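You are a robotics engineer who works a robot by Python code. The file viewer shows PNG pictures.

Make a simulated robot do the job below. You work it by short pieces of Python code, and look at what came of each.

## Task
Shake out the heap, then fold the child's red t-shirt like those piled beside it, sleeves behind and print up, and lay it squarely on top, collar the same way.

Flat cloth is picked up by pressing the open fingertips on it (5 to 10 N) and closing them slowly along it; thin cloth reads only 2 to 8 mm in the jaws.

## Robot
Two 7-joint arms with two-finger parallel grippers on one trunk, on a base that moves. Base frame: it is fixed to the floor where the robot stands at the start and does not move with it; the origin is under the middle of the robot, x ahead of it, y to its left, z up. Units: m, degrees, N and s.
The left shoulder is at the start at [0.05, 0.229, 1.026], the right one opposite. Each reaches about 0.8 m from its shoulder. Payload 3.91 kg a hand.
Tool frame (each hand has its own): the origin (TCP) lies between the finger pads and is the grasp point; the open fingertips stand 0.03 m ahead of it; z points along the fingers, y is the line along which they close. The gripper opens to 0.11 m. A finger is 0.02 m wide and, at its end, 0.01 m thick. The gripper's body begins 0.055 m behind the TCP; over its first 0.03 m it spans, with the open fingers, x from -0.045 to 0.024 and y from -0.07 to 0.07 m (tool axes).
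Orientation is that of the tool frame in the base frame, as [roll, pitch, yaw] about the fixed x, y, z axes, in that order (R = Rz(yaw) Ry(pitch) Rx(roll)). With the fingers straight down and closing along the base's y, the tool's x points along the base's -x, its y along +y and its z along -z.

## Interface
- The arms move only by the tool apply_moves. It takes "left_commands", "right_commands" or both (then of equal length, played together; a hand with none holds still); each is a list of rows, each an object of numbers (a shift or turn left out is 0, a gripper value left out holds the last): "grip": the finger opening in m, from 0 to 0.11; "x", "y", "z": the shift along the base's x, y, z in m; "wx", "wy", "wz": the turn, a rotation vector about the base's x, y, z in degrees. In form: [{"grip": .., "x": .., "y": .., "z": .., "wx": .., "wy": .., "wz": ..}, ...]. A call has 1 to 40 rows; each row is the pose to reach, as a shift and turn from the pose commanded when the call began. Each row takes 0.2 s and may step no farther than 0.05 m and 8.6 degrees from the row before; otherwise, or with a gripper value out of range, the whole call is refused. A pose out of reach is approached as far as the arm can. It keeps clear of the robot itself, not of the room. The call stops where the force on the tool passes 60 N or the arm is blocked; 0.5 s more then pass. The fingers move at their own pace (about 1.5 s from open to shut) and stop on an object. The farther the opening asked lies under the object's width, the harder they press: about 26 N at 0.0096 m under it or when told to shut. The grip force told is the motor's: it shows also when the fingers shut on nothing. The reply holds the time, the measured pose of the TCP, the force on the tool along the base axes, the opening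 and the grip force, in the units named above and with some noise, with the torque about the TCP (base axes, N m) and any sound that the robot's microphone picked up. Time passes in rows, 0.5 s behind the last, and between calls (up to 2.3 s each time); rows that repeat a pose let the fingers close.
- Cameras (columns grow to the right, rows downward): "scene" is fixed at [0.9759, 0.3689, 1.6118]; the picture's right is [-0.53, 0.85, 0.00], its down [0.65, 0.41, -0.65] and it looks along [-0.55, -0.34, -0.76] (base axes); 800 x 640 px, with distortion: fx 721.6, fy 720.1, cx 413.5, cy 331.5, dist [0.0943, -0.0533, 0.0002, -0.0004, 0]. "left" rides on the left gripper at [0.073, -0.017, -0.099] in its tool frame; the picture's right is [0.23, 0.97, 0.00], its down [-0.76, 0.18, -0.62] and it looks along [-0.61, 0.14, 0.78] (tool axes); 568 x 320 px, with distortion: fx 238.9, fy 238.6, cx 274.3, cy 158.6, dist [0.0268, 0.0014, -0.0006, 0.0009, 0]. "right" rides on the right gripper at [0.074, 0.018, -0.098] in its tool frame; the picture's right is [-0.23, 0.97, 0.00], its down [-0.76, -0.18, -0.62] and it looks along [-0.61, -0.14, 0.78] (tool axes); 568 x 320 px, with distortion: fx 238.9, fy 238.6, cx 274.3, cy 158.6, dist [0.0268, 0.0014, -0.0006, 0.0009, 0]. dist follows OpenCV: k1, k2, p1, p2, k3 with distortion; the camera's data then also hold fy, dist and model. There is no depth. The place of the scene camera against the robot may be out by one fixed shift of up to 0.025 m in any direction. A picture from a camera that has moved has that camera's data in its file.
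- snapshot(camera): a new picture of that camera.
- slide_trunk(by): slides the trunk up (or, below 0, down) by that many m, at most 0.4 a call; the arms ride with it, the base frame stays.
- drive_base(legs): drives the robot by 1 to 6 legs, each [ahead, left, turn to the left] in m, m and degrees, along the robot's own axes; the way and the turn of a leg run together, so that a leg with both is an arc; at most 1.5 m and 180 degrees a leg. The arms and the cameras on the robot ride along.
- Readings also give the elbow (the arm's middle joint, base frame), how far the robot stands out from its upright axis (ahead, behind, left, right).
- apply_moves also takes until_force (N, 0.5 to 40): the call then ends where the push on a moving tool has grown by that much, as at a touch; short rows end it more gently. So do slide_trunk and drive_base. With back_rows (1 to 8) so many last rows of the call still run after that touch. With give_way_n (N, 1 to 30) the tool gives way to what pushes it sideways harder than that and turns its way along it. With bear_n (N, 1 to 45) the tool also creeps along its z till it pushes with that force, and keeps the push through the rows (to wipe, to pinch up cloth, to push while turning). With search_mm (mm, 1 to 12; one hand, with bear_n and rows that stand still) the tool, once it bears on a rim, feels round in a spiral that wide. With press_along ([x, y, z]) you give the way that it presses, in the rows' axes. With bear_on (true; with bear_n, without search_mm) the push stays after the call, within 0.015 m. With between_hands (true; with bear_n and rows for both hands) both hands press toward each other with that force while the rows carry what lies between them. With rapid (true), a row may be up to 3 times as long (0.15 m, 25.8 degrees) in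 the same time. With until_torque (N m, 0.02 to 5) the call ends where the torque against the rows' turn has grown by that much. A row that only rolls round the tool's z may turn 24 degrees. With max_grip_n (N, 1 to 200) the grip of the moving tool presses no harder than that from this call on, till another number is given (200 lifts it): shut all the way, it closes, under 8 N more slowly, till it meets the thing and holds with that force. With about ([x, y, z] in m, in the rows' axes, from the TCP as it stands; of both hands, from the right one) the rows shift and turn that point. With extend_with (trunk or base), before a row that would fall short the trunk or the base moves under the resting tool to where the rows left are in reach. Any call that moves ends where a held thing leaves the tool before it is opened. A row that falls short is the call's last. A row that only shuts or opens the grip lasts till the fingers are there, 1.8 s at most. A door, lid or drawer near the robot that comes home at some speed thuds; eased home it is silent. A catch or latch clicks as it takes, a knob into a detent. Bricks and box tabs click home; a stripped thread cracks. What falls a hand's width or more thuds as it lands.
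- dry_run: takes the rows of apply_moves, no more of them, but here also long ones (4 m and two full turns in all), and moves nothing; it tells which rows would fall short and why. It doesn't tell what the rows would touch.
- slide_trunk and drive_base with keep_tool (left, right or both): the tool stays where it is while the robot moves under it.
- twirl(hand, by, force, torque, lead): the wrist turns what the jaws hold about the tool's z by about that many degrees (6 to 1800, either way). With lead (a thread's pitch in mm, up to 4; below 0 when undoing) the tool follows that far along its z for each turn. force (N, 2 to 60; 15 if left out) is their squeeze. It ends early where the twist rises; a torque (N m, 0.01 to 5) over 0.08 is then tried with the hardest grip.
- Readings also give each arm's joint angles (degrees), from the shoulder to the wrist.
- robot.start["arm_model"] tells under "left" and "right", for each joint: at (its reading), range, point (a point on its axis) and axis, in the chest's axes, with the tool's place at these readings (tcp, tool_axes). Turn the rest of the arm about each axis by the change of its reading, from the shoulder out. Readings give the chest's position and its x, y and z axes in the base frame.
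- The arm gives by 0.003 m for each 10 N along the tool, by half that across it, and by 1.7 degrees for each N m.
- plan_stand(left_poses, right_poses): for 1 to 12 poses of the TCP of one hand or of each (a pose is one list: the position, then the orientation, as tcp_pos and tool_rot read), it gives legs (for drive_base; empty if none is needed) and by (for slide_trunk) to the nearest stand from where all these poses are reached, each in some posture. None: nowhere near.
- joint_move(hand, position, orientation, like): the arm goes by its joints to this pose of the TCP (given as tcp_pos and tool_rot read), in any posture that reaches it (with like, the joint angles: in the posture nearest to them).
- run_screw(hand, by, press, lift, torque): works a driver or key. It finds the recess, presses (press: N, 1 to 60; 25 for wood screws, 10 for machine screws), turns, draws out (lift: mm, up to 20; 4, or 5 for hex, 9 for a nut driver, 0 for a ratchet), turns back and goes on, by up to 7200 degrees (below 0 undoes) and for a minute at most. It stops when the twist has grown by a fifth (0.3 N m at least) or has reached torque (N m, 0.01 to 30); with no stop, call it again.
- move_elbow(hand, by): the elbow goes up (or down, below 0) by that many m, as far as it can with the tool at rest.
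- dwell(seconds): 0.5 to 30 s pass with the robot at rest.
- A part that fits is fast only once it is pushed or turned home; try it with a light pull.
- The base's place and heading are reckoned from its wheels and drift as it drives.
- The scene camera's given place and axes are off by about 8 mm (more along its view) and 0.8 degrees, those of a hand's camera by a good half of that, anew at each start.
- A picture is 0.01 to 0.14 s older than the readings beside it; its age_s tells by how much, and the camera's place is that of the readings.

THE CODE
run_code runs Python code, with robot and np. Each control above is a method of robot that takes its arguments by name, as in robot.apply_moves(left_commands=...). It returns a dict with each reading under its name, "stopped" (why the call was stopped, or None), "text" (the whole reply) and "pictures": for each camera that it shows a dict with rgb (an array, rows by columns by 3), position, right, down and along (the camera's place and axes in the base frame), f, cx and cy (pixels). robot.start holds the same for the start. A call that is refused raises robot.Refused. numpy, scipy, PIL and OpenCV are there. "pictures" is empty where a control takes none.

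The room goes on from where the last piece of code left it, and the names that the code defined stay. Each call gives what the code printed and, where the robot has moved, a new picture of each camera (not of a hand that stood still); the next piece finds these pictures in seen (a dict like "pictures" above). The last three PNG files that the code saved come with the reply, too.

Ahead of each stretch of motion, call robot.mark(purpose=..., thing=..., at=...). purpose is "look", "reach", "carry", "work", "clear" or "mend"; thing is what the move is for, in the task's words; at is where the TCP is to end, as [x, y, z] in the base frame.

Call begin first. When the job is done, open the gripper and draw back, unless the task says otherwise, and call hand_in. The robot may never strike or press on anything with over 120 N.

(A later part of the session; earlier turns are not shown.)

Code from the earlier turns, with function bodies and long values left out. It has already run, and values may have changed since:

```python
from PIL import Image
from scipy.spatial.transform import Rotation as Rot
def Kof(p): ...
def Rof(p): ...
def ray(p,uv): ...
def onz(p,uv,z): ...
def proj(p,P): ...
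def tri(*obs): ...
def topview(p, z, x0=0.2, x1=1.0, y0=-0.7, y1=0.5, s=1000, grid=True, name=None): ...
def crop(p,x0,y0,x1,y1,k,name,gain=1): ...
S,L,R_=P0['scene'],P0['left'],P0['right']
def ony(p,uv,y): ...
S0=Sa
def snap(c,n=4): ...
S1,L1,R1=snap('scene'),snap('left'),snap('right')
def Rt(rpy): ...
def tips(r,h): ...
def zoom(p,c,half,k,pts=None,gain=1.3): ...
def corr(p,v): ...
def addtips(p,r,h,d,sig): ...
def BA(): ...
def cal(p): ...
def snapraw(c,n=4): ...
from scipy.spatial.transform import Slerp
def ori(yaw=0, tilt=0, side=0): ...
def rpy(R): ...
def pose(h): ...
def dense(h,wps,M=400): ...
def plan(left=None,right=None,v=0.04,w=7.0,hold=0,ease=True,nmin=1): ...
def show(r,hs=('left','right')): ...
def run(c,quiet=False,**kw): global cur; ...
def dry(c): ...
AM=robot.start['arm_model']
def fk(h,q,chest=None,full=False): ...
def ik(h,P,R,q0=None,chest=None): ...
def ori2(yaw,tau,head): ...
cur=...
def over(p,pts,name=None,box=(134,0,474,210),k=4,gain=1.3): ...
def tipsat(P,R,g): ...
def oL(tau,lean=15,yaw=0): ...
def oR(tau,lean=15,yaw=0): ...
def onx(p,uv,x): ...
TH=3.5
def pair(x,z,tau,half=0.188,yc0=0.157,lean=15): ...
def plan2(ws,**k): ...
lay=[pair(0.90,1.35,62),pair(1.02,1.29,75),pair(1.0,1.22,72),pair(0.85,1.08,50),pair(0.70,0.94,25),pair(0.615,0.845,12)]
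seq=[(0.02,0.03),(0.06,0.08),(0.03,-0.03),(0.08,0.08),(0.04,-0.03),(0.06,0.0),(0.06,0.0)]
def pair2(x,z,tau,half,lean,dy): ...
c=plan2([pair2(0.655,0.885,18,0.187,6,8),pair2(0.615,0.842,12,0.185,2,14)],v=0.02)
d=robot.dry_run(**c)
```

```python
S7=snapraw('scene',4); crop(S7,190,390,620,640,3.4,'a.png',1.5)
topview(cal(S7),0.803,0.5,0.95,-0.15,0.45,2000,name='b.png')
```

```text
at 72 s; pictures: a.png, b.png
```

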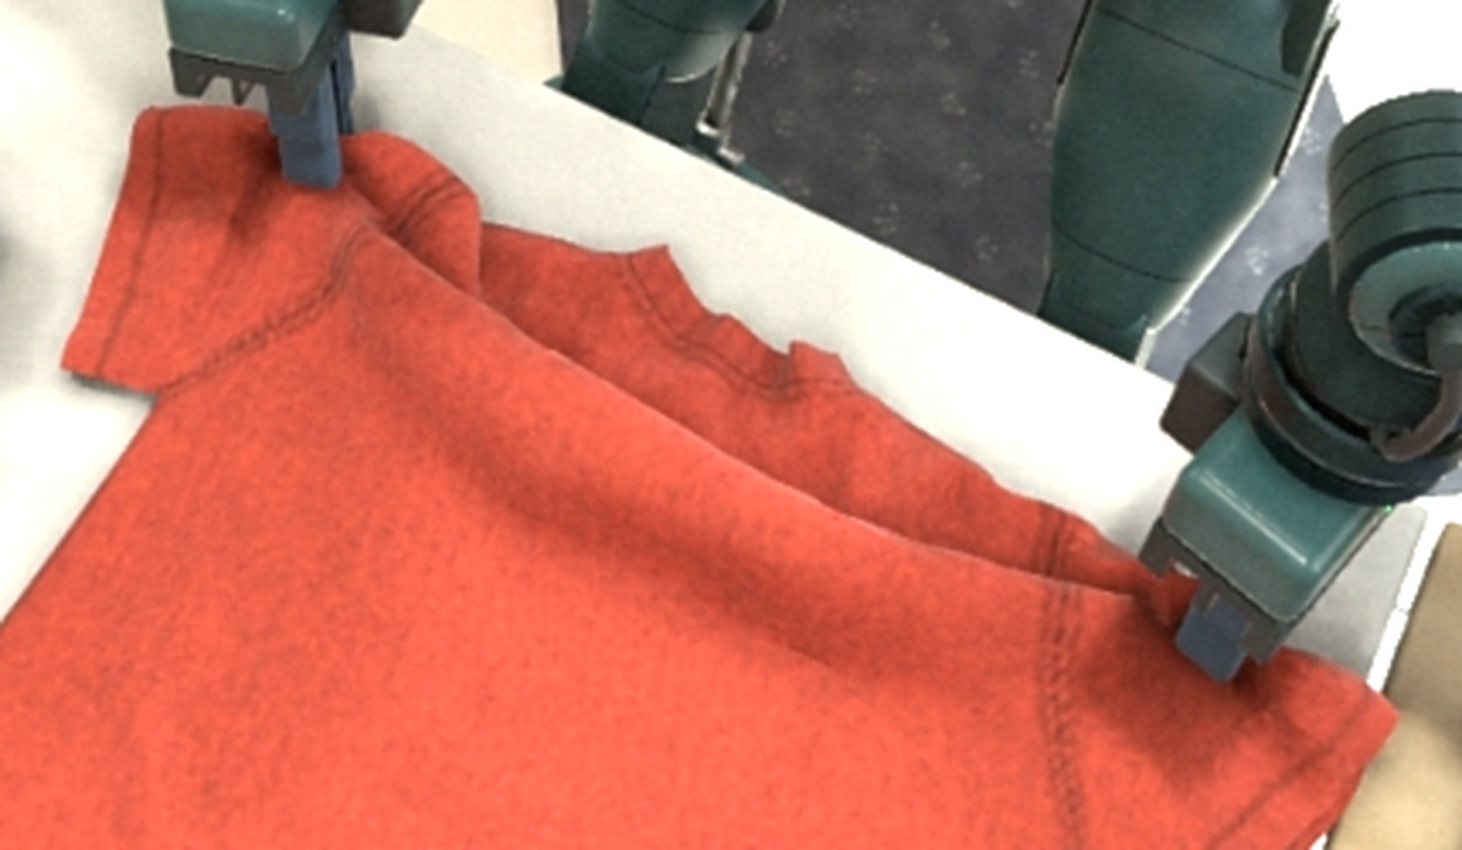

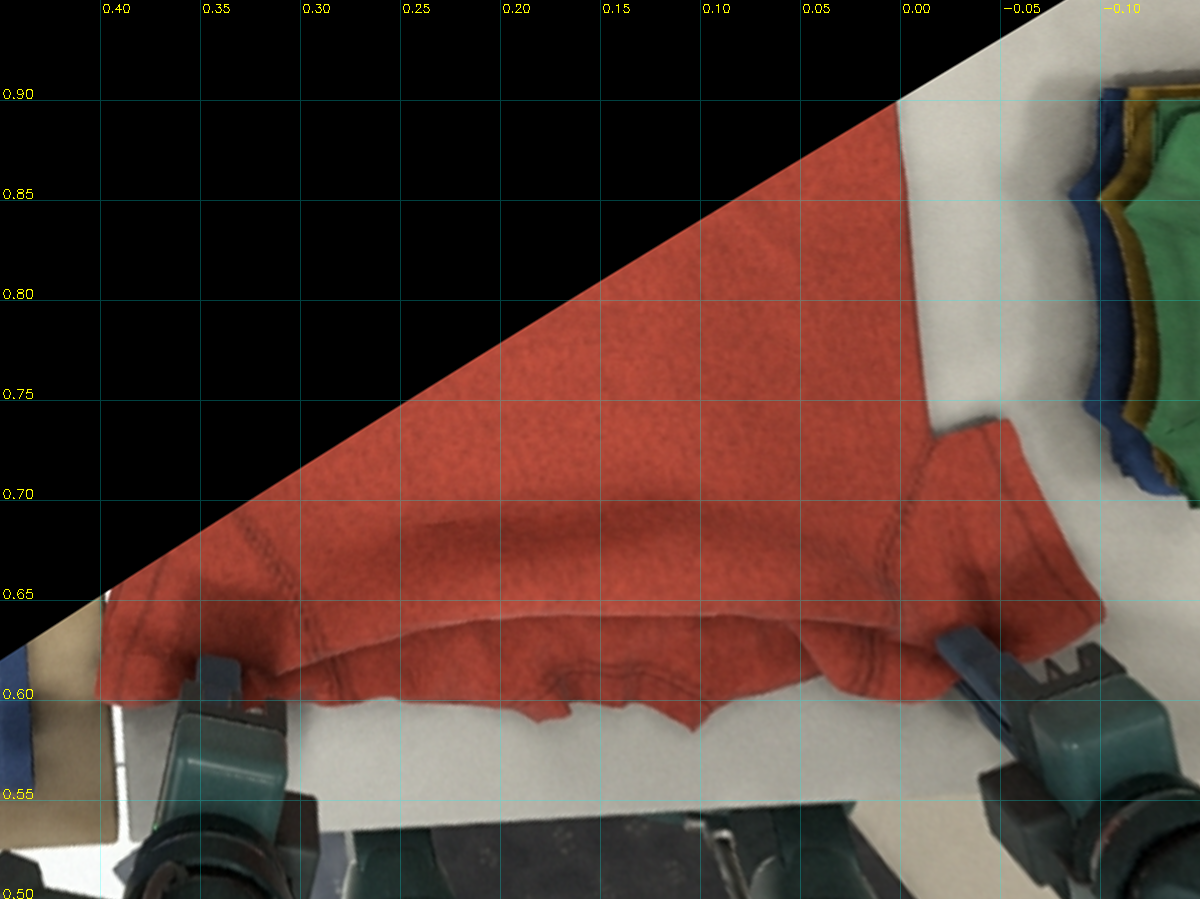

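```python
c=plan2([pair2(0.615,0.90,12,0.187,4,12),pair2(0.60,0.925,10,0.188,4,12),pair2(0.575,0.885,8,0.188,3,13),pair2(0.552,0.842,5,0.187,2,14)],v=0.018)
d=robot.dry_run(**c); print(len(c['left_commands']),d['text'])
if 'every row' in d['text']:
    robot.mark(purpose='mend',thing="the pleat under the red t-shirt's collar",at=pair2(0.552,0.842,5,0.187,2,14)[1][0].tolist())
    r=run(c)
    S7=snapraw('scene',3); crop(S7,190,360,620,640,3.4,'a.png',1.5)
    topview(cal(S7),0.803,0.45,0.95,-0.15,0.45,2000,name='b.png')
```

```text
12 every row is in reach
t 74.8 stopped None base [0.2612, 0.0808, 0.0] chest z 1.1446
  left [0.5398, 0.3437, 0.8414] [174.6, 1.9, 79.6] F [0.0, 0.1, 0.1] gap 0.0031 gf 26.3 q [93.1, 75.8, -123.4, 140.0, 62.3, -66.0, -30.7] el [0.4019, 0.6061, 1.139]
  right [0.5638, -0.0292, 0.8418] [-174.8, 2.2, -71.9] F [-0.2, 0.6, 0.1] gap 0.0029 gf 26.1 q [90.4, 37.3, -116.7, 131.7, -113.2, 67.4, 171.4] el [0.568, -0.322, 1.137]
at 75 s; pictures: scene, right, left, a.png, b.png
```

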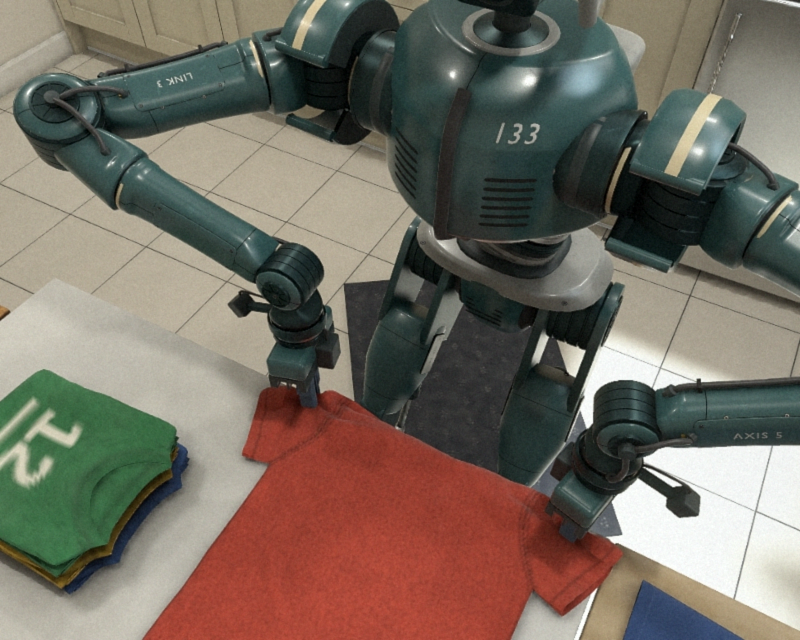

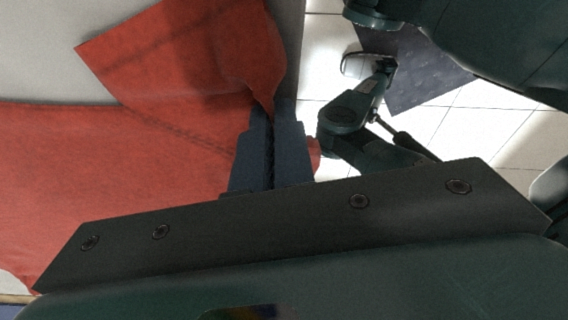

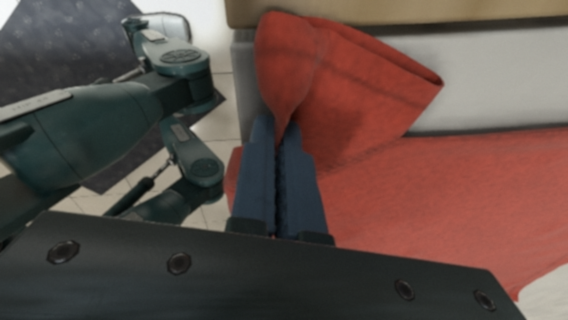

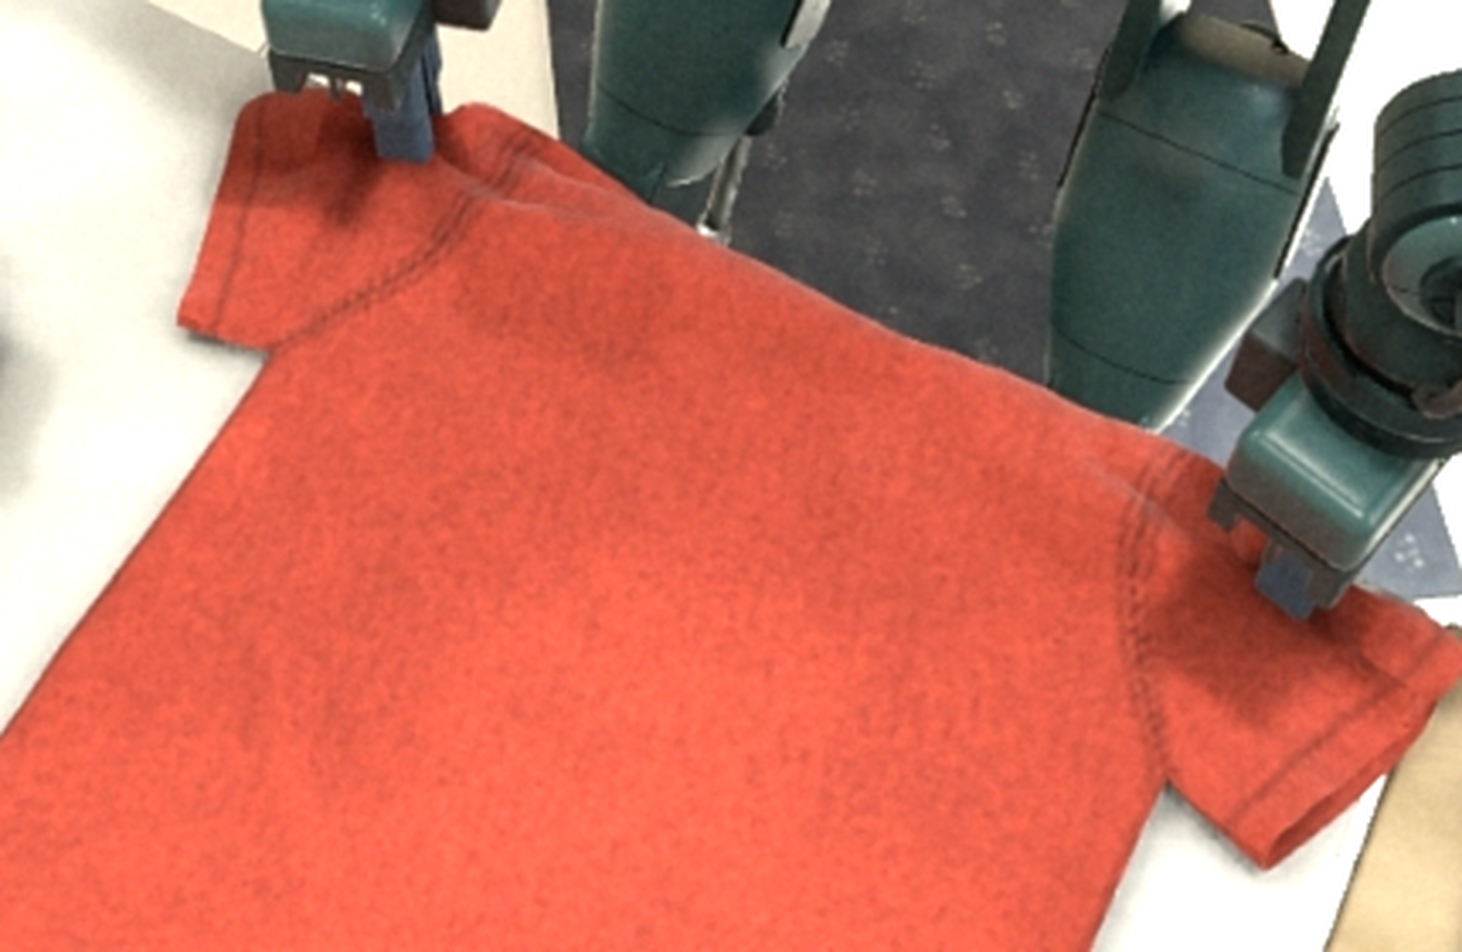

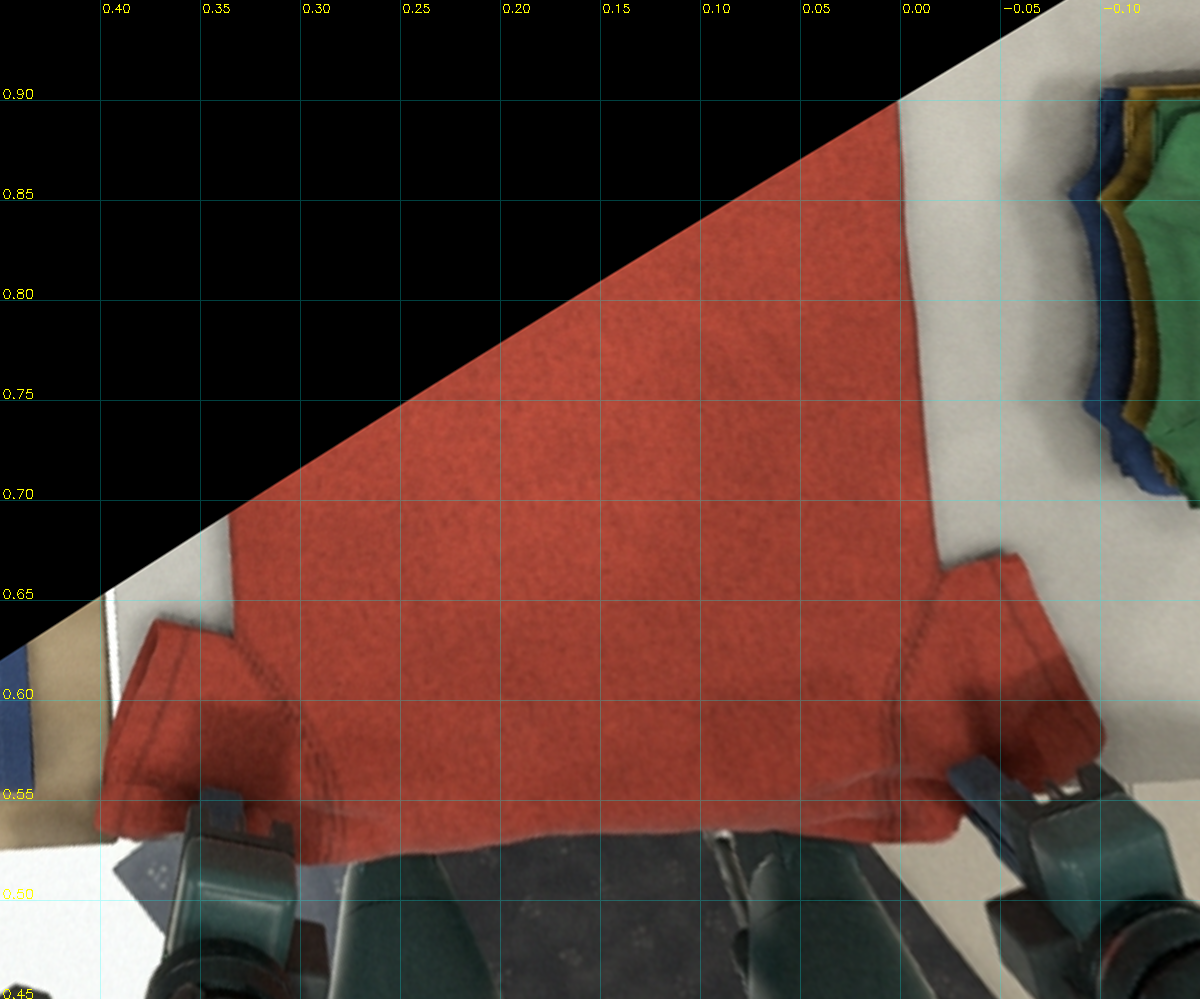

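```python
L7=snapraw('left',3);R7=snapraw('right',3)
print('hemR',onz(cal(L7),(518,299),0.803),'hemL',onz(cal(R7),(55,252),0.803))
print('knee L',tri((cal(L7),(187,55)),(cal(R7),(333,118))),'knee R',tri((cal(L7),(204,170)),(cal(R7),(365,8))))
print('table leg',onz(cal(L),(279,31),0.0),onz(cal(R_),(388,22),0.0))
a=topview(cal(R1),0.857,0.65,1.0,-0.42,-0.03,2000); b=topview(cal(S0),0.857,0.65,1.0,-0.42,-0.03,2000)
Image.fromarray(np.hstack([a,b])).save('a.png')
def seg_d(a,b,c,d):
    t=np.linspace(0,1,15); A=a+np.outer(t,b-a);B=c+np.outer(t,d-c); return np.linalg.norm(A[:,None]-B[None],axis=2).min()
def test(ch,seq,qL=None,qR=None):
    qL=cur['left_joint angles'] if qL is None else qL; qR=cur['right_joint angles'] if qR is None else qR
    for (pl,Rl),(pr,Rr) in seq:
        qL,e1,e2=ik('left',np.array(pl),Rl,qL,ch); qR,e3,e4=ik('right',np.array(pr),Rr,qR,ch)
        a=fk('left',qL,ch,True); b=fk('right',qR,ch,True)
        A=[a[2][1],a[2][3],a[2][5],a[0]];B=[b[2][1],b[2][3],b[2][5],b[0]]
        dm=min(seg_d(A[i],A[i+1],B[j],B[j+1]) for i in range(3) for j in range(3))
        c0=np.array(ch[:3]); dc=min(seg_d(X[i],X[i+1],c0,c0+[0,0,0.01]) for X in(A,B) for i in(1,2))
        print(qL,e1,e2,'|',qR,e3,e4,'arms %.2f chest %.2f'%(dm,dc))
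print('right fold')
test([0.28,0.08,1.146,-20],[(([0.95,0.015,0.825],ori(0,28)),([0.59,-0.08,0.83],ori(-180,0))),(([0.95,0.08,0.88],ori(0,28)),([0.585,0.05,0.94],ori(-180,0))),(([0.945,0.125,0.84],ori(0,28,-15)),([0.575,0.18,0.845],ori(-180,0,15)))])
print('left fold')
test([0.28,0.10,1.146,30],[(([0.56,0.385,0.83],ori(0,0)),([0.93,0.345,0.825],ori(15,35))),(([0.565,0.26,0.94],ori(0,0)),([0.93,0.28,0.88],ori(10,35))),(([0.575,0.13,0.85],ori(0,0,15)),([0.935,0.24,0.84],ori(0,30,15)))],qR=[110,10,-110,60,-70,50,-110])
test([0.28,0.10,1.146,30],[(([0.56,0.385,0.83],ori(0,0)),([0.93,0.345,0.825],ori(195,-35))),(([0.565,0.26,0.94],ori(0,0)),([0.93,0.28,0.88],ori(190,-35))),(([0.575,0.13,0.85],ori(0,0,15)),([0.935,0.24,0.84],ori(180,-30,-15)))],qR=[110,10,-110,60,-70,50,70])
```

```text
hemR [ 0.99821092 -0.03074853  0.803     ] hemL [0.84312959 0.23072443 0.803     ]
knee L (array([0.40933152, 0.23229413, 0.37333068]), [0.0159, 0.0159]) knee R (array([ 0.42493197, -0.03288079,  0.45820757]), [0.0211, 0.0211])
table leg [0.56796534 0.34825564 0.        ] [0.57481874 0.34077857 0.        ]
right fold
[ 77.7  19.7 -98.5  60.2  58.2 -62.4  72.6] 0.0 0.0 | [  91.4   20.  -115.9  112.8  -99.2   66.1   74.5] 0.0 0.0 arms 0.28 chest 0.37
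[ 83.2  33.5 -97.3  75.7  60.2 -66.8  71.2] 0.0 0.0 | [ 100.     0.3 -100.8  107.6  -83.5   76.8   85.5] 0.0 0.0 arms 0.25 chest 0.31
[ 76.2  46.8 -95.4  81.9  63.5 -46.4  62.7] 0.0 0.0 | [  58.3  -20.   -90.    86.5 -122.8  104.8   83.5] 24.3 8.8 arms 0.18 chest 0.30
left fold
[  83.8   33.7 -106.9  111.1   77.4  -73.1   50. ] 0.0 0.0 | [  89.7    1.9 -135.1   47.9  -97.8   42.4 -101.3] 0.0 0.0 arms 0.27 chest 0.42
[ 93.8  15.7 -96.5 114.9  91.  -83.5  68.9] 0.0 0.0 | [ 102.9   12.9 -137.8   70.4 -102.3   45.9  -89.2] 0.0 0.0 arms 0.24 chest 0.33
[  86.1  -19.1 -107.9   91.8   83.6  -88.4   82.4] 0.0 0.0 | [  99.4   24.1 -137.    75.9 -108.9   32.9  -81.9] 0.0 0.0 arms 0.18 chest 0.30
[  83.8   33.7 -106.9  111.1   77.4  -73.1   50. ] 0.0 0.0 | [  89.7    1.9 -135.1   47.9  -97.8   42.4   78.8] 0.0 0.0 arms 0.27 chest 0.42
[ 93.8  15.7 -96.5 114.9  91.  -83.5  68.9] 0.0 0.0 | [ 102.9   13.  -137.8   70.4 -102.3   45.9   90.8] 0.0 0.0 arms 0.24 chest 0.33
[  86.1  -19.1 -107.9   91.8   83.6  -88.4   82.4] 0.0 0.0 | [  99.4   24.1 -137.    75.9 -108.9   32.9   98.1] 0.0 0.0 arms 0.18 chest 0.30
at 75 s; pictures: a.png
```

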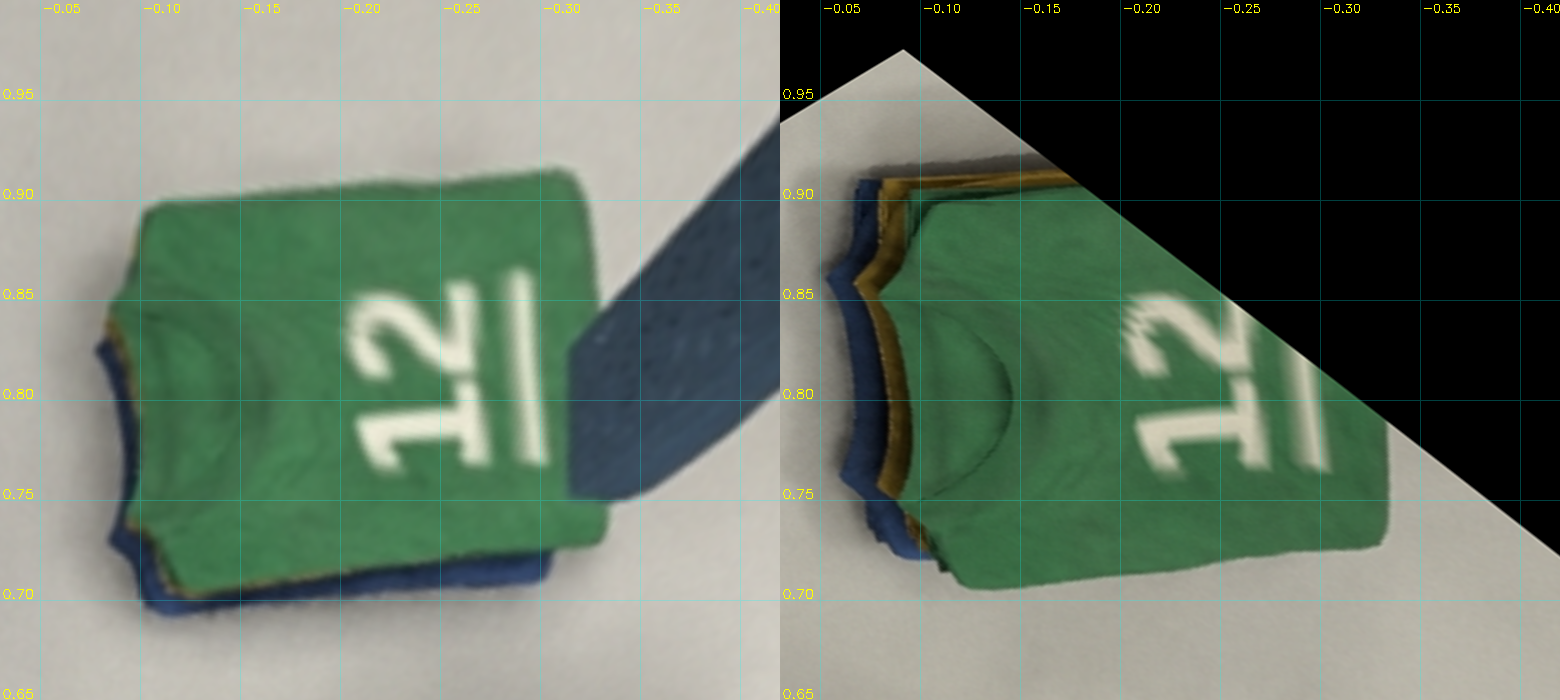

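```python
pl,Rl=pose('left');pr,Rr=pose('right')
robot.mark(purpose='clear',thing="the shoulders of the red t-shirt",at=(pr+[0,0,0.04]).tolist())
c=plan(left=[(pl+[-0.004,0,0.0],None,0.04)],right=[(pr+[-0.004,0,0.0],None,0.04)],nmin=3,hold=1,ease=False); r=run(c,quiet=True)
c=plan(left=[(pl+[0,0,0.06],None,0.05),([0.62,0.31,1.02],ori(-50,5),0.07),([0.72,0.22,1.09],ori(0,5),0.09)],
       right=[(pr+[0,0,0.06],None,0.05),([0.585,-0.055,0.95],ori(-220,0),0.05),([0.60,-0.08,0.96],ori(-180,0),0.05)])
d=robot.dry_run(**c); print(len(c['left_commands']),d['text'])
if 'every row' in d['text']:
    robot.mark(purpose='reach',thing="the right cuff and hem corner of the red t-shirt",at=[0.60,-0.08,0.96])
    r=run(c)
    S8=snapraw('scene');L8=snapraw('left');R8=snapraw('right')
    a=topview(cal(S8),0.802,0.45,1.05,-0.15,0.45,1300); b=topview(cal(L8),0.802,0.45,1.05,-0.15,0.45,1300)
    Image.fromarray(np.hstack([a,b])).save('a.png')
```

```text
17 every row is in reach
t 80.0 stopped None base [0.2612, 0.0808, 0.0] chest z 1.1473
  left [0.7198, 0.2194, 1.09] [-179.9, 4.8, 179.8] F [0.0, 0.2, -0.1] gap 0.0888 gf 0.1 q [118.3, 35.5, -102.8, 99.3, 109.0, -88.2, 61.0] el [0.5439, 0.474, 1.2681]
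  right [0.599, -0.0794, 0.9602] [179.5, -0.1, -0.1] F [-0.3, 0.4, 0.0] gap 0.0496 gf 0.0 q [103.0, 48.2, -103.6, 129.3, -85.9, 82.0, 79.9] el [0.527, -0.367, 1.1921]
at 80 s; pictures: scene, right, left, a.png
```

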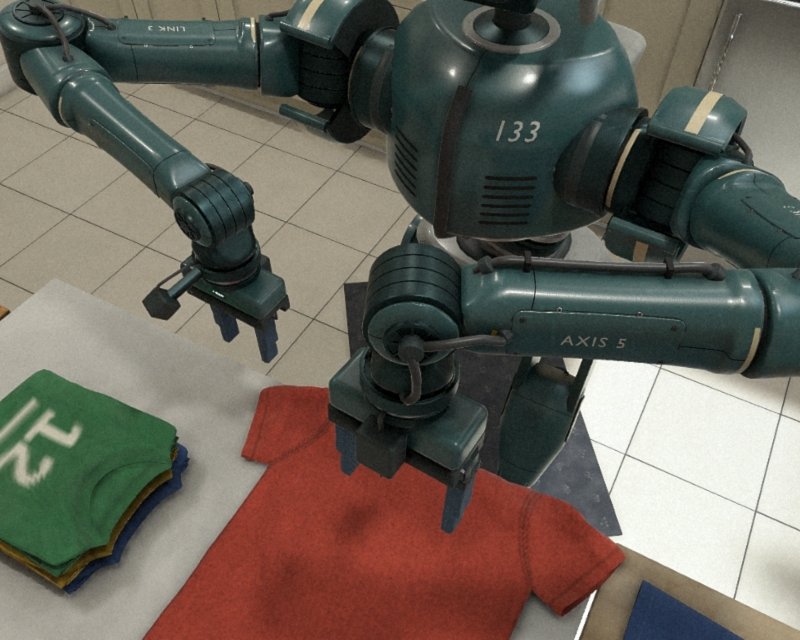

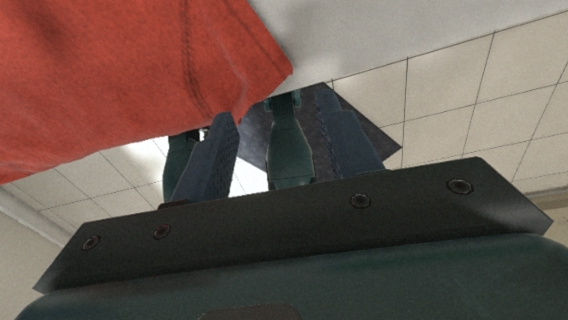

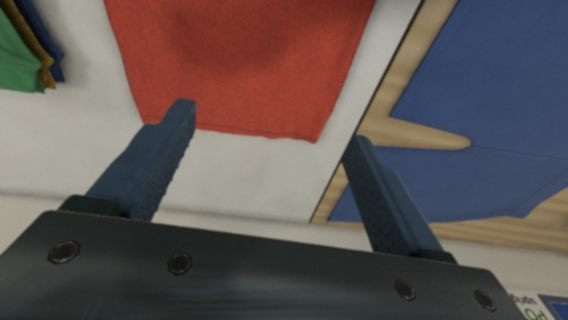

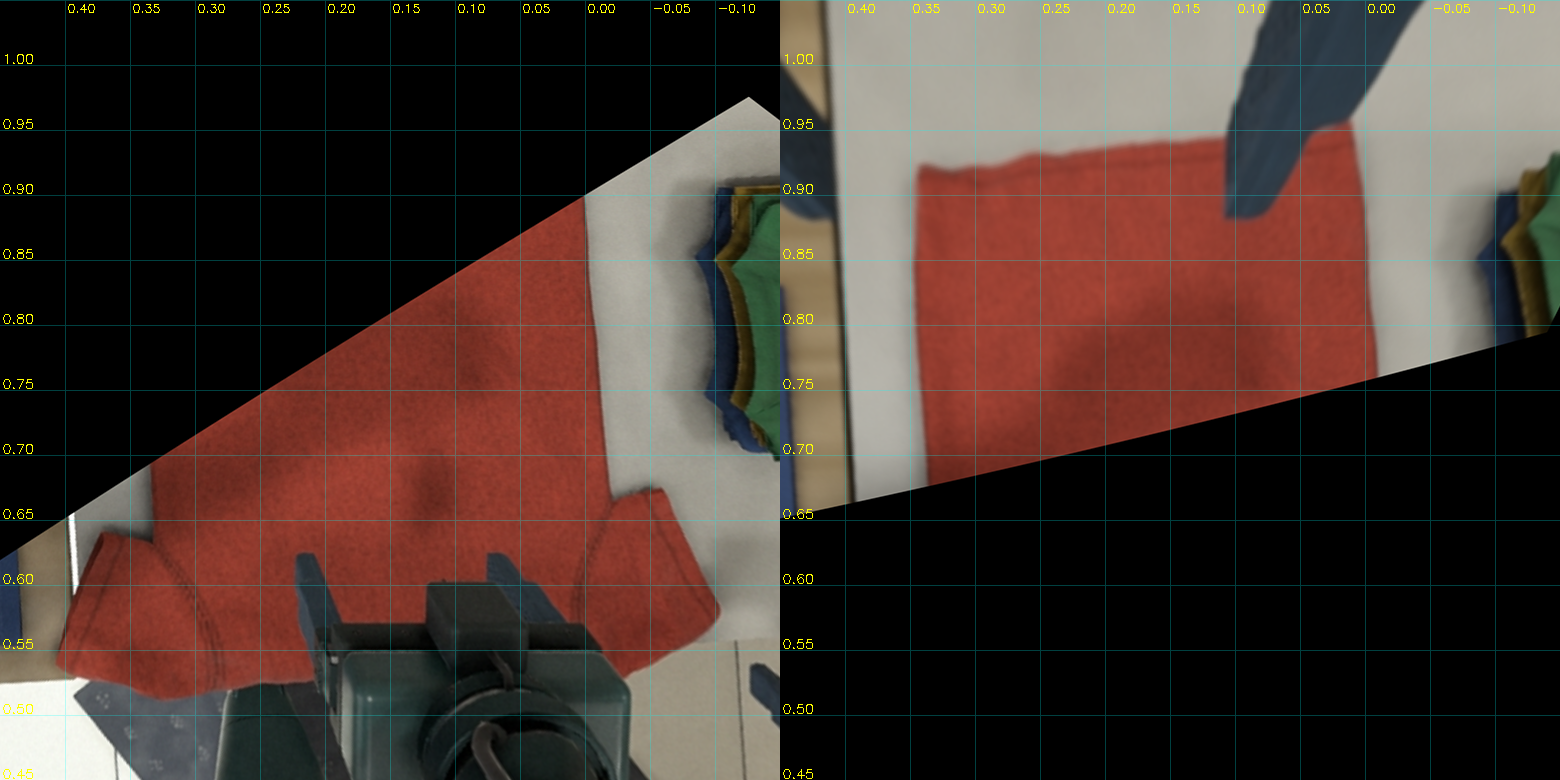

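```python
O=np.array([0.6485,0.156]); AX=4.6
def W(u,l,z): 
    a=np.radians(AX); return np.array([O[0]+u*np.cos(a)-l*np.sin(a),O[1]+u*np.sin(a)+l*np.cos(a),z])
def attip(tip,R): return np.array(tip)-0.03*R[:,2]
def flip(sg,u,l0,l1,Rs,h,z1=0.815,ph=(0.12,0.3,0.5,0.7,0.87,1.0)):
    # sg=-1: right side. l0,l1: distances from the middle, outward positive. Rs: (start, end) orientation
    sl=Slerp([0,1],Rot.from_matrix(np.array(Rs))); out=[]
    for t in ph:
        a=np.pi*t; l=(l0+l1)/2+(l0-l1)/2*np.cos(a); z=0.799+(z1-0.799)*t+h*np.sin(a)
        R=sl(t).as_matrix(); out.append((attip(W(u,sg*l,z),R),R,0.0))
    return out
def score(ch,far,near,hf,qf,qn):
    hn='left' if hf=='right' else 'right'; e=0;m=99;dc=9
    for h,ws,q in((hf,far,qf),(hn,near,qn)):
        for w in ws:
            q,e1,e2=ik(h,w[0],w[1],q,ch); e=max(e,e1+e2); rg=np.array(AM[h]['range'])
            m=min(m,np.min(q-rg[:,0]),np.min(rg[:,1]-q),q[3]-20)
            a=fk(h,q,ch,True); dc=min(dc,seg_d(a[2][3],a[2][5],np.array(ch[:3]),np.array(ch[:3])+[0,0,.01]))
    return round(e,1),round(m),round(dc,2)
RF0=ori(AX,24); RF1=ori(AX,20,-15); RN0=ori(-180+AX,0); RN1=ori(-180+AX,0,8)
far=flip(-1,0.27,0.159,0.055,(RF0,RF1),0.04,ph=(0,0.5,1)); near=flip(-1,-0.06,0.228,-0.007,(RN0,RN1),0.085,ph=(0,0.5,1))
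for ch in [(0.261,0.08,1.146,0),(0.29,0.08,1.146,0),(0.31,0.08,1.146,0),(0.29,0.08,1.146,-8),(0.28,0.08,1.146,-15),(0.30,0.10,1.146,-8),(0.29,0.12,1.146,-15),(0.29,0.15,1.146,-20)]:
    print('R',ch,score(ch,far,near,'left',cur['left_joint angles'],cur['right_joint angles']))
RG0=ori(AX+180,-24); RG1=ori(AX+180,-20,-15); RM0=ori(AX,0); RM1=ori(AX,0,8)
far=flip(1,0.27,0.159,0.055,(RG0,RG1),0.04,ph=(0,0.5,1)); near=flip(1,-0.06,0.228,-0.007,(RM0,RM1),0.085,ph=(0,0.5,1))
for ch in [(0.29,0.10,1.146,25),(0.29,0.14,1.146,22),(0.29,0.16,1.146,20),(0.28,0.18,1.146,18),(0.28,0.20,1.146,12),(0.28,0.12,1.146,30)]:
    print('L',ch,score(ch,far,near,'right',[90,10,-120,60,-90,50,80],cur['left_joint angles']))
```

```text
R (0.261, 0.08, 1.146, 0) (11.1, -4, np.float64(0.34))
R (0.29, 0.08, 1.146, 0) (0, 6, np.float64(0.31))
R (0.31, 0.08, 1.146, 0) (0, 10, np.float64(0.29))
R (0.29, 0.08, 1.146, -8) (0, 8, np.float64(0.31))
R (0.28, 0.08, 1.146, -15) (0, 3, np.float64(0.31))
R (0.3, 0.1, 1.146, -8) (0, 12, np.float64(0.3))
R (0.29, 0.12, 1.146, -15) (0, 9, np.float64(0.31))
R (0.29, 0.15, 1.146, -20) (0, 9, np.float64(0.31))
L (0.29, 0.1, 1.146, 25) (0, 12, np.float64(0.31))
L (0.29, 0.14, 1.146, 22) (0, 9, np.float64(0.31))
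L (0.29, 0.16, 1.146, 20) (0, 7, np.float64(0.31))
L (0.28, 0.18, 1.146, 18) (0, 5, np.float64(0.31))
L (0.28, 0.2, 1.146, 12) (0, 8, np.float64(0.31))
L (0.28, 0.12, 1.146, 30) (0, 4, np.float64(0.31))
at 80 s; pictures: none, as the robot has not moved
```

```python
robot.mark(purpose='reach',thing="the right cuff and hem corner of the red t-shirt",at=W(-0.06,-0.228,0.83).tolist())
r=robot.drive_base(legs=[[0.04,0,0]]); cur={**cur,**r}; show(r)
gf=attip(W(0.27,-0.159,0.799),RF0); gn=attip(W(-0.06,-0.228,0.799),RN0)
c=plan(left=[([0.86,0.07,0.97],ori(AX,20),0.06),(gf+[-0.005,0,0.04],RF0,0.043)],right=[(gn+[0.005,0,0.09],RN0,0.046),(gn+[0,0,0.04],RN0,0.046)],v=0.04)
d=robot.dry_run(**c); print(len(c['left_commands']),d['text'])
if 'every row' in d['text']:
    r=run(c)
    L9=snapraw('left');R9=snapraw('right')
    over(L9,tipsat(gf,RF0,0.043),'a.png');over(R9,tipsat(gn,RN0,0.046),'b.png')
```

```text
t 81.1 stopped None base [0.2998, 0.0796, 0.2] chest z 1.1474
  left [0.7595, 0.2197, 1.0897] [-179.9, 4.8, 179.6] F [0.0, -0.1, 0.0] gap 0.0888 gf 0.1 q [118.3, 35.6, -102.8, 99.4, 109.0, -88.1, 60.9] el [0.5821, 0.4739, 1.268]
  right [0.6387, -0.0797, 0.9595] [179.8, -0.2, -0.2] F [-0.3, 0.1, 0.2] gap 0.0496 gf 0.0 q [102.9, 48.5, -103.6, 129.4, -86.1, 81.8, 79.9] el [0.565, -0.3679, 1.1921]
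10 every row is in reach
t 83.7 stopped None base [0.3, 0.0796, 0.2] chest z 1.1469
  left [0.9124, 0.0181, 0.867] [-179.8, 24.0, -175.4] F [-0.2, -0.1, 0.0] gap 0.0424 gf 0.1 q [88.3, -11.3, -115.0, 44.5, 83.7, -60.4, 67.5] el [0.649, 0.231, 1.1289]
  right [0.6066, -0.0759, 0.8688] [179.9, -0.1, 4.6] F [-0.3, 0.3, 0.1] gap 0.0465 gf 0.1 q [91.3, 46.9, -111.7, 132.8, -103.9, 74.4, 83.1] el [0.5749, -0.3621, 1.145]
at 84 s; pictures: scene, right, left, a.png, b.png
```

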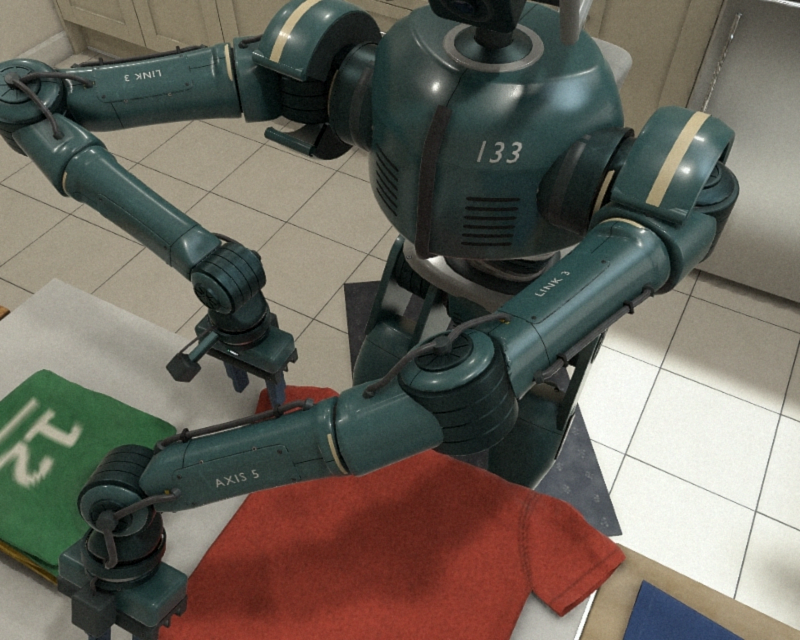

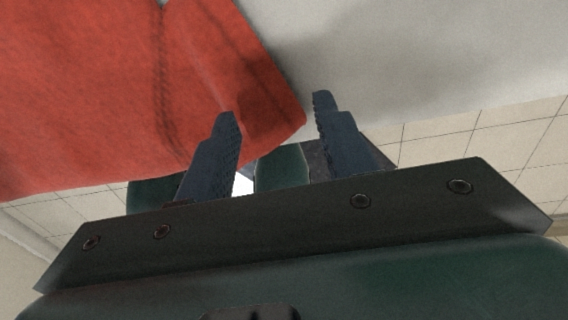

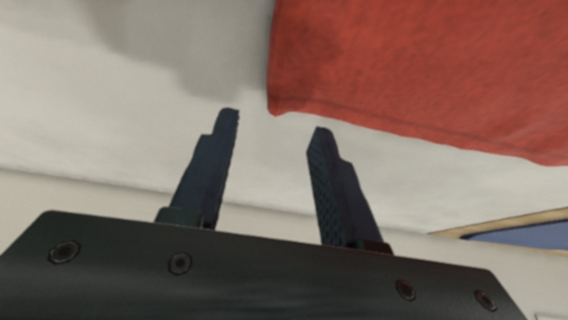

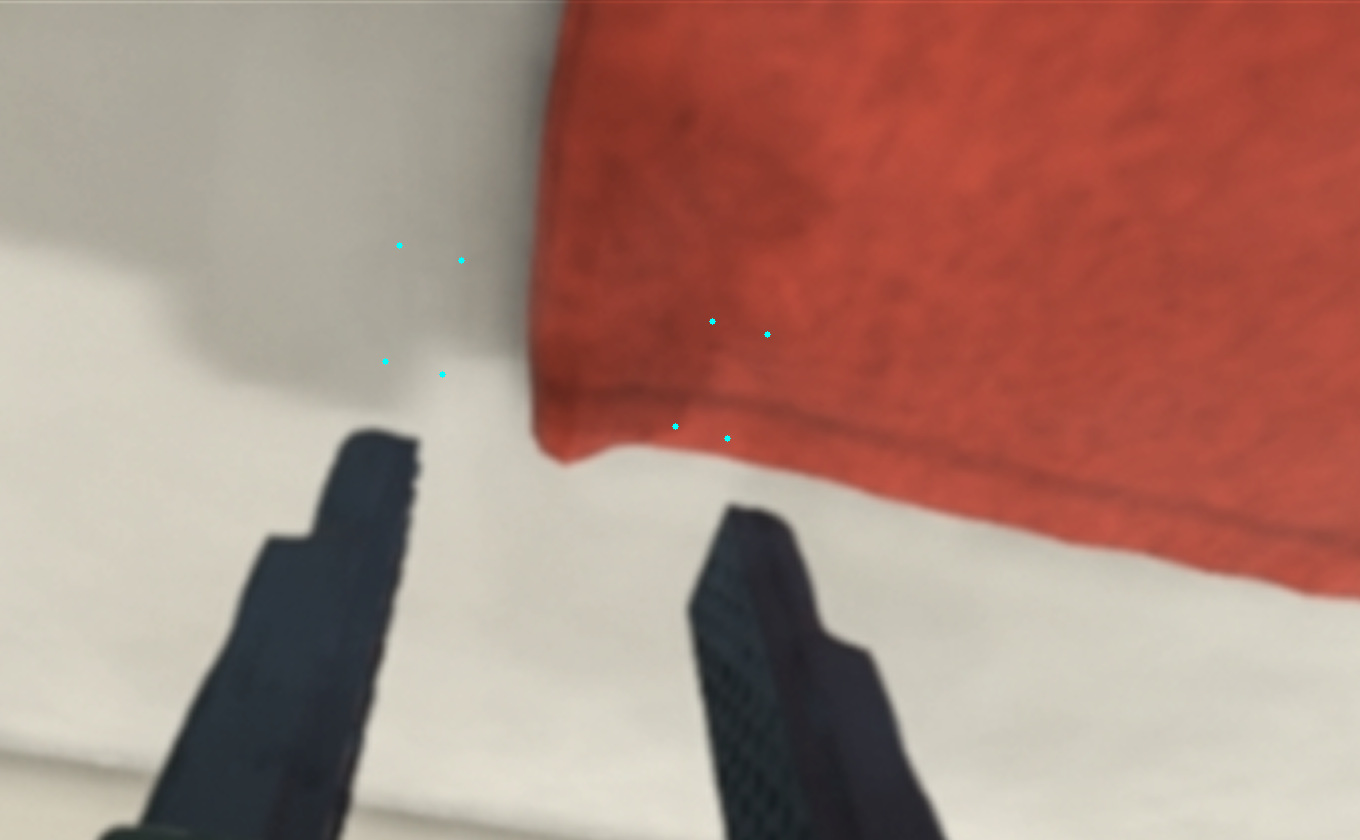

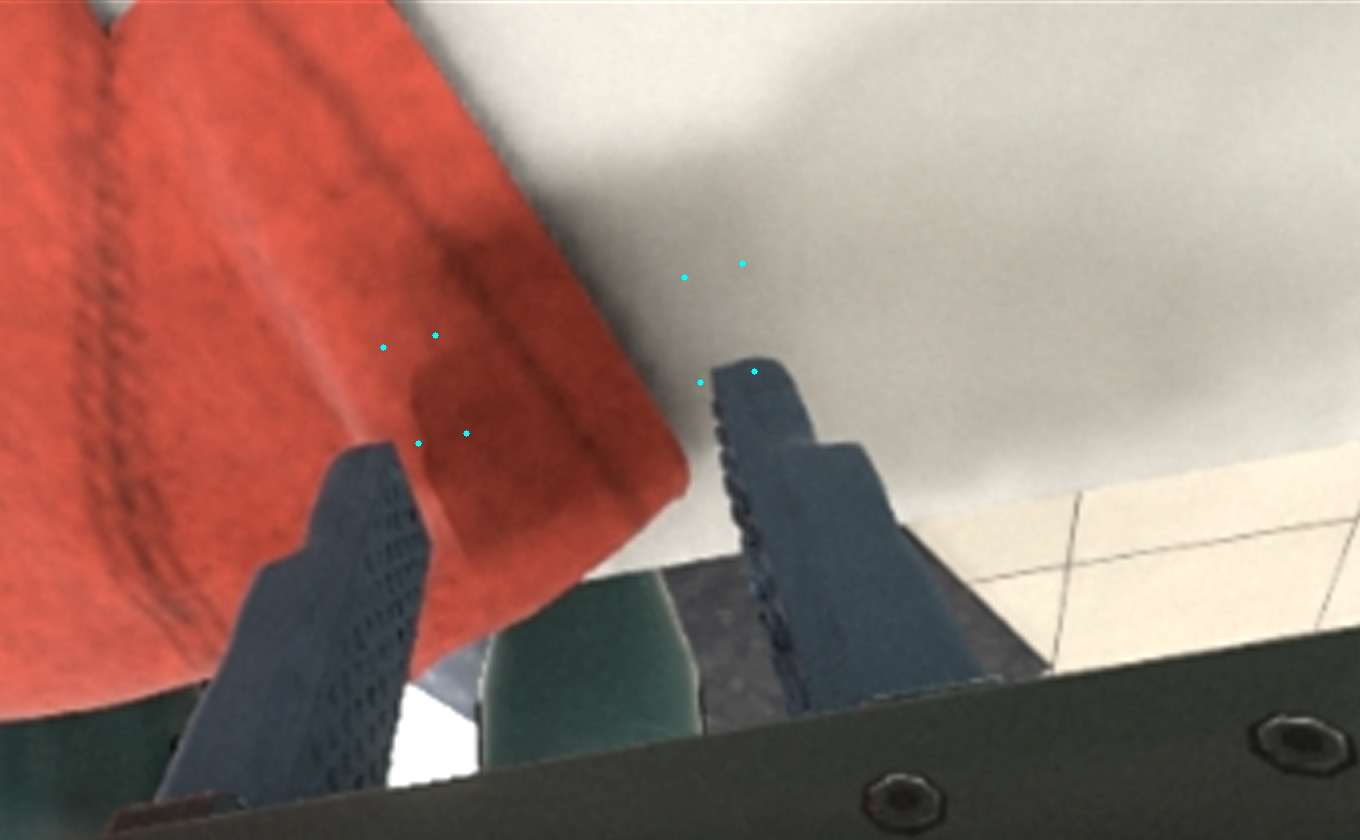

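```python
def pinch(tl=None,tr=None,bear=6,up=0.012):
    # t = (tip target, R, opening)
    w={}
    for h,t in(('left',tl),('right',tr)):
        if t is not None: w[h]=[(attip(t[0],t[1])-up/abs(t[1][2,2])*t[1][:,2],t[1],t[2])]
    run(plan(**w,v=0.02),quiet=True)
    c={}
    for h,t in(('left',tl),('right',tr)):
        if t is not None: c[h+'_commands']=[dict(grip=t[2])]*4+[dict(grip=float(g)) for g in np.linspace(t[2],0,8)[1:]]+[dict(grip=0.0)]
    return run(c,bear_n=bear)
robot.mark(purpose='reach',thing="the right cuff and hem corner of the red t-shirt",at=gn.tolist())
r=pinch((W(0.268,-0.154,0.802),RF0,0.043),(W(-0.06,-0.226,0.80),RN0,0.046))
def UL(P):
    a=np.radians(AX); d=np.array(P)[:2]-O; return np.round([d[0]*np.cos(a)+d[1]*np.sin(a),-d[0]*np.sin(a)+d[1]*np.cos(a),P[2]],4)
def tip(h): p,R=pose(h); return p+0.03*R[:,2]
print(UL(tip('left')),UL(tip('right')))
```

```text
t 93.2 stopped None base [0.3, 0.0796, 0.2] chest z 1.1469
  left [0.9179, 0.0231, 0.8291] [-180.0, 24.1, -175.5] F [-0.9, 0.9, 5.4] gap 0.0035 gf 8.8 q [82.4, -13.3, -114.9, 37.2, 81.3, -57.8, 64.3] el [0.6431, 0.221, 1.099]
  right [0.6072, -0.0735, 0.833] [-179.8, 0.0, 4.7] F [-0.1, -0.5, 6.7] gap 0.0077 gf 2.8 q [86.0, 45.5, -113.6, 129.6, -109.6, 71.6, 83.2] el [0.579, -0.357, 1.1229]
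[ 0.2701 -0.1541  0.8017] [-0.0596 -0.2253  0.803 ]
at 93 s; pictures: scene, right, left
```

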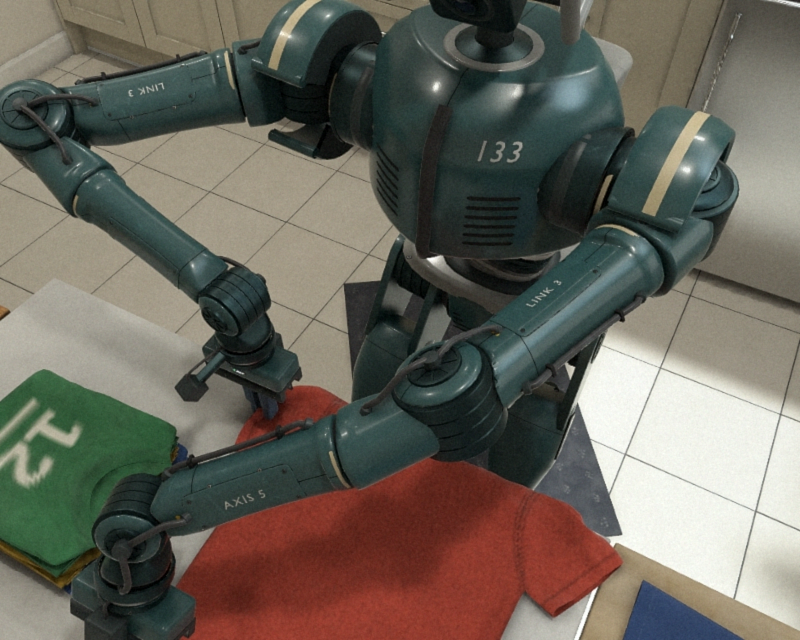

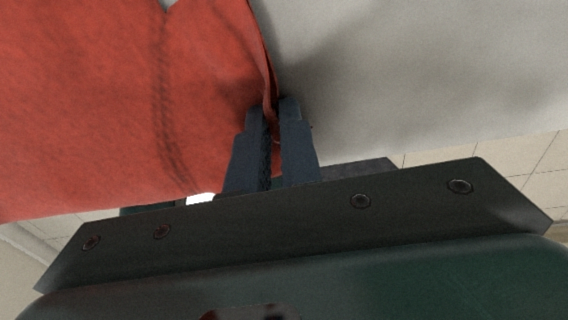

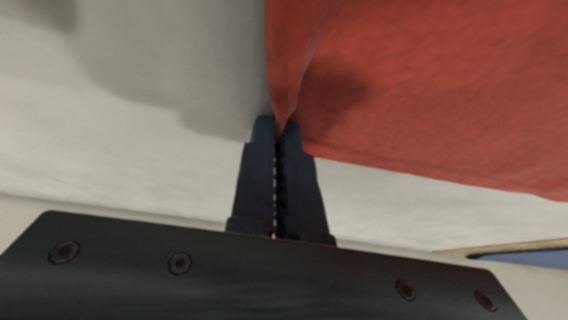

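```python
S10=snapraw('scene',3); L10=snapraw('left',3); R10=snapraw('right',3)
a=topview(cal(S10),0.802,0.45,1.05,-0.15,0.45,1300); b=topview(cal(L10),0.802,0.45,1.05,-0.15,0.45,1300)
Image.fromarray(np.hstack([a,b])).save('a.png')
Image.fromarray(np.hstack([zoom(S8,(535,600),40,8),zoom(S10,(535,600),40,8)])).save('b.png')
over(R10,[],'c.png')
```

```text
at 93 s; pictures: a.png, b.png, c.png
```

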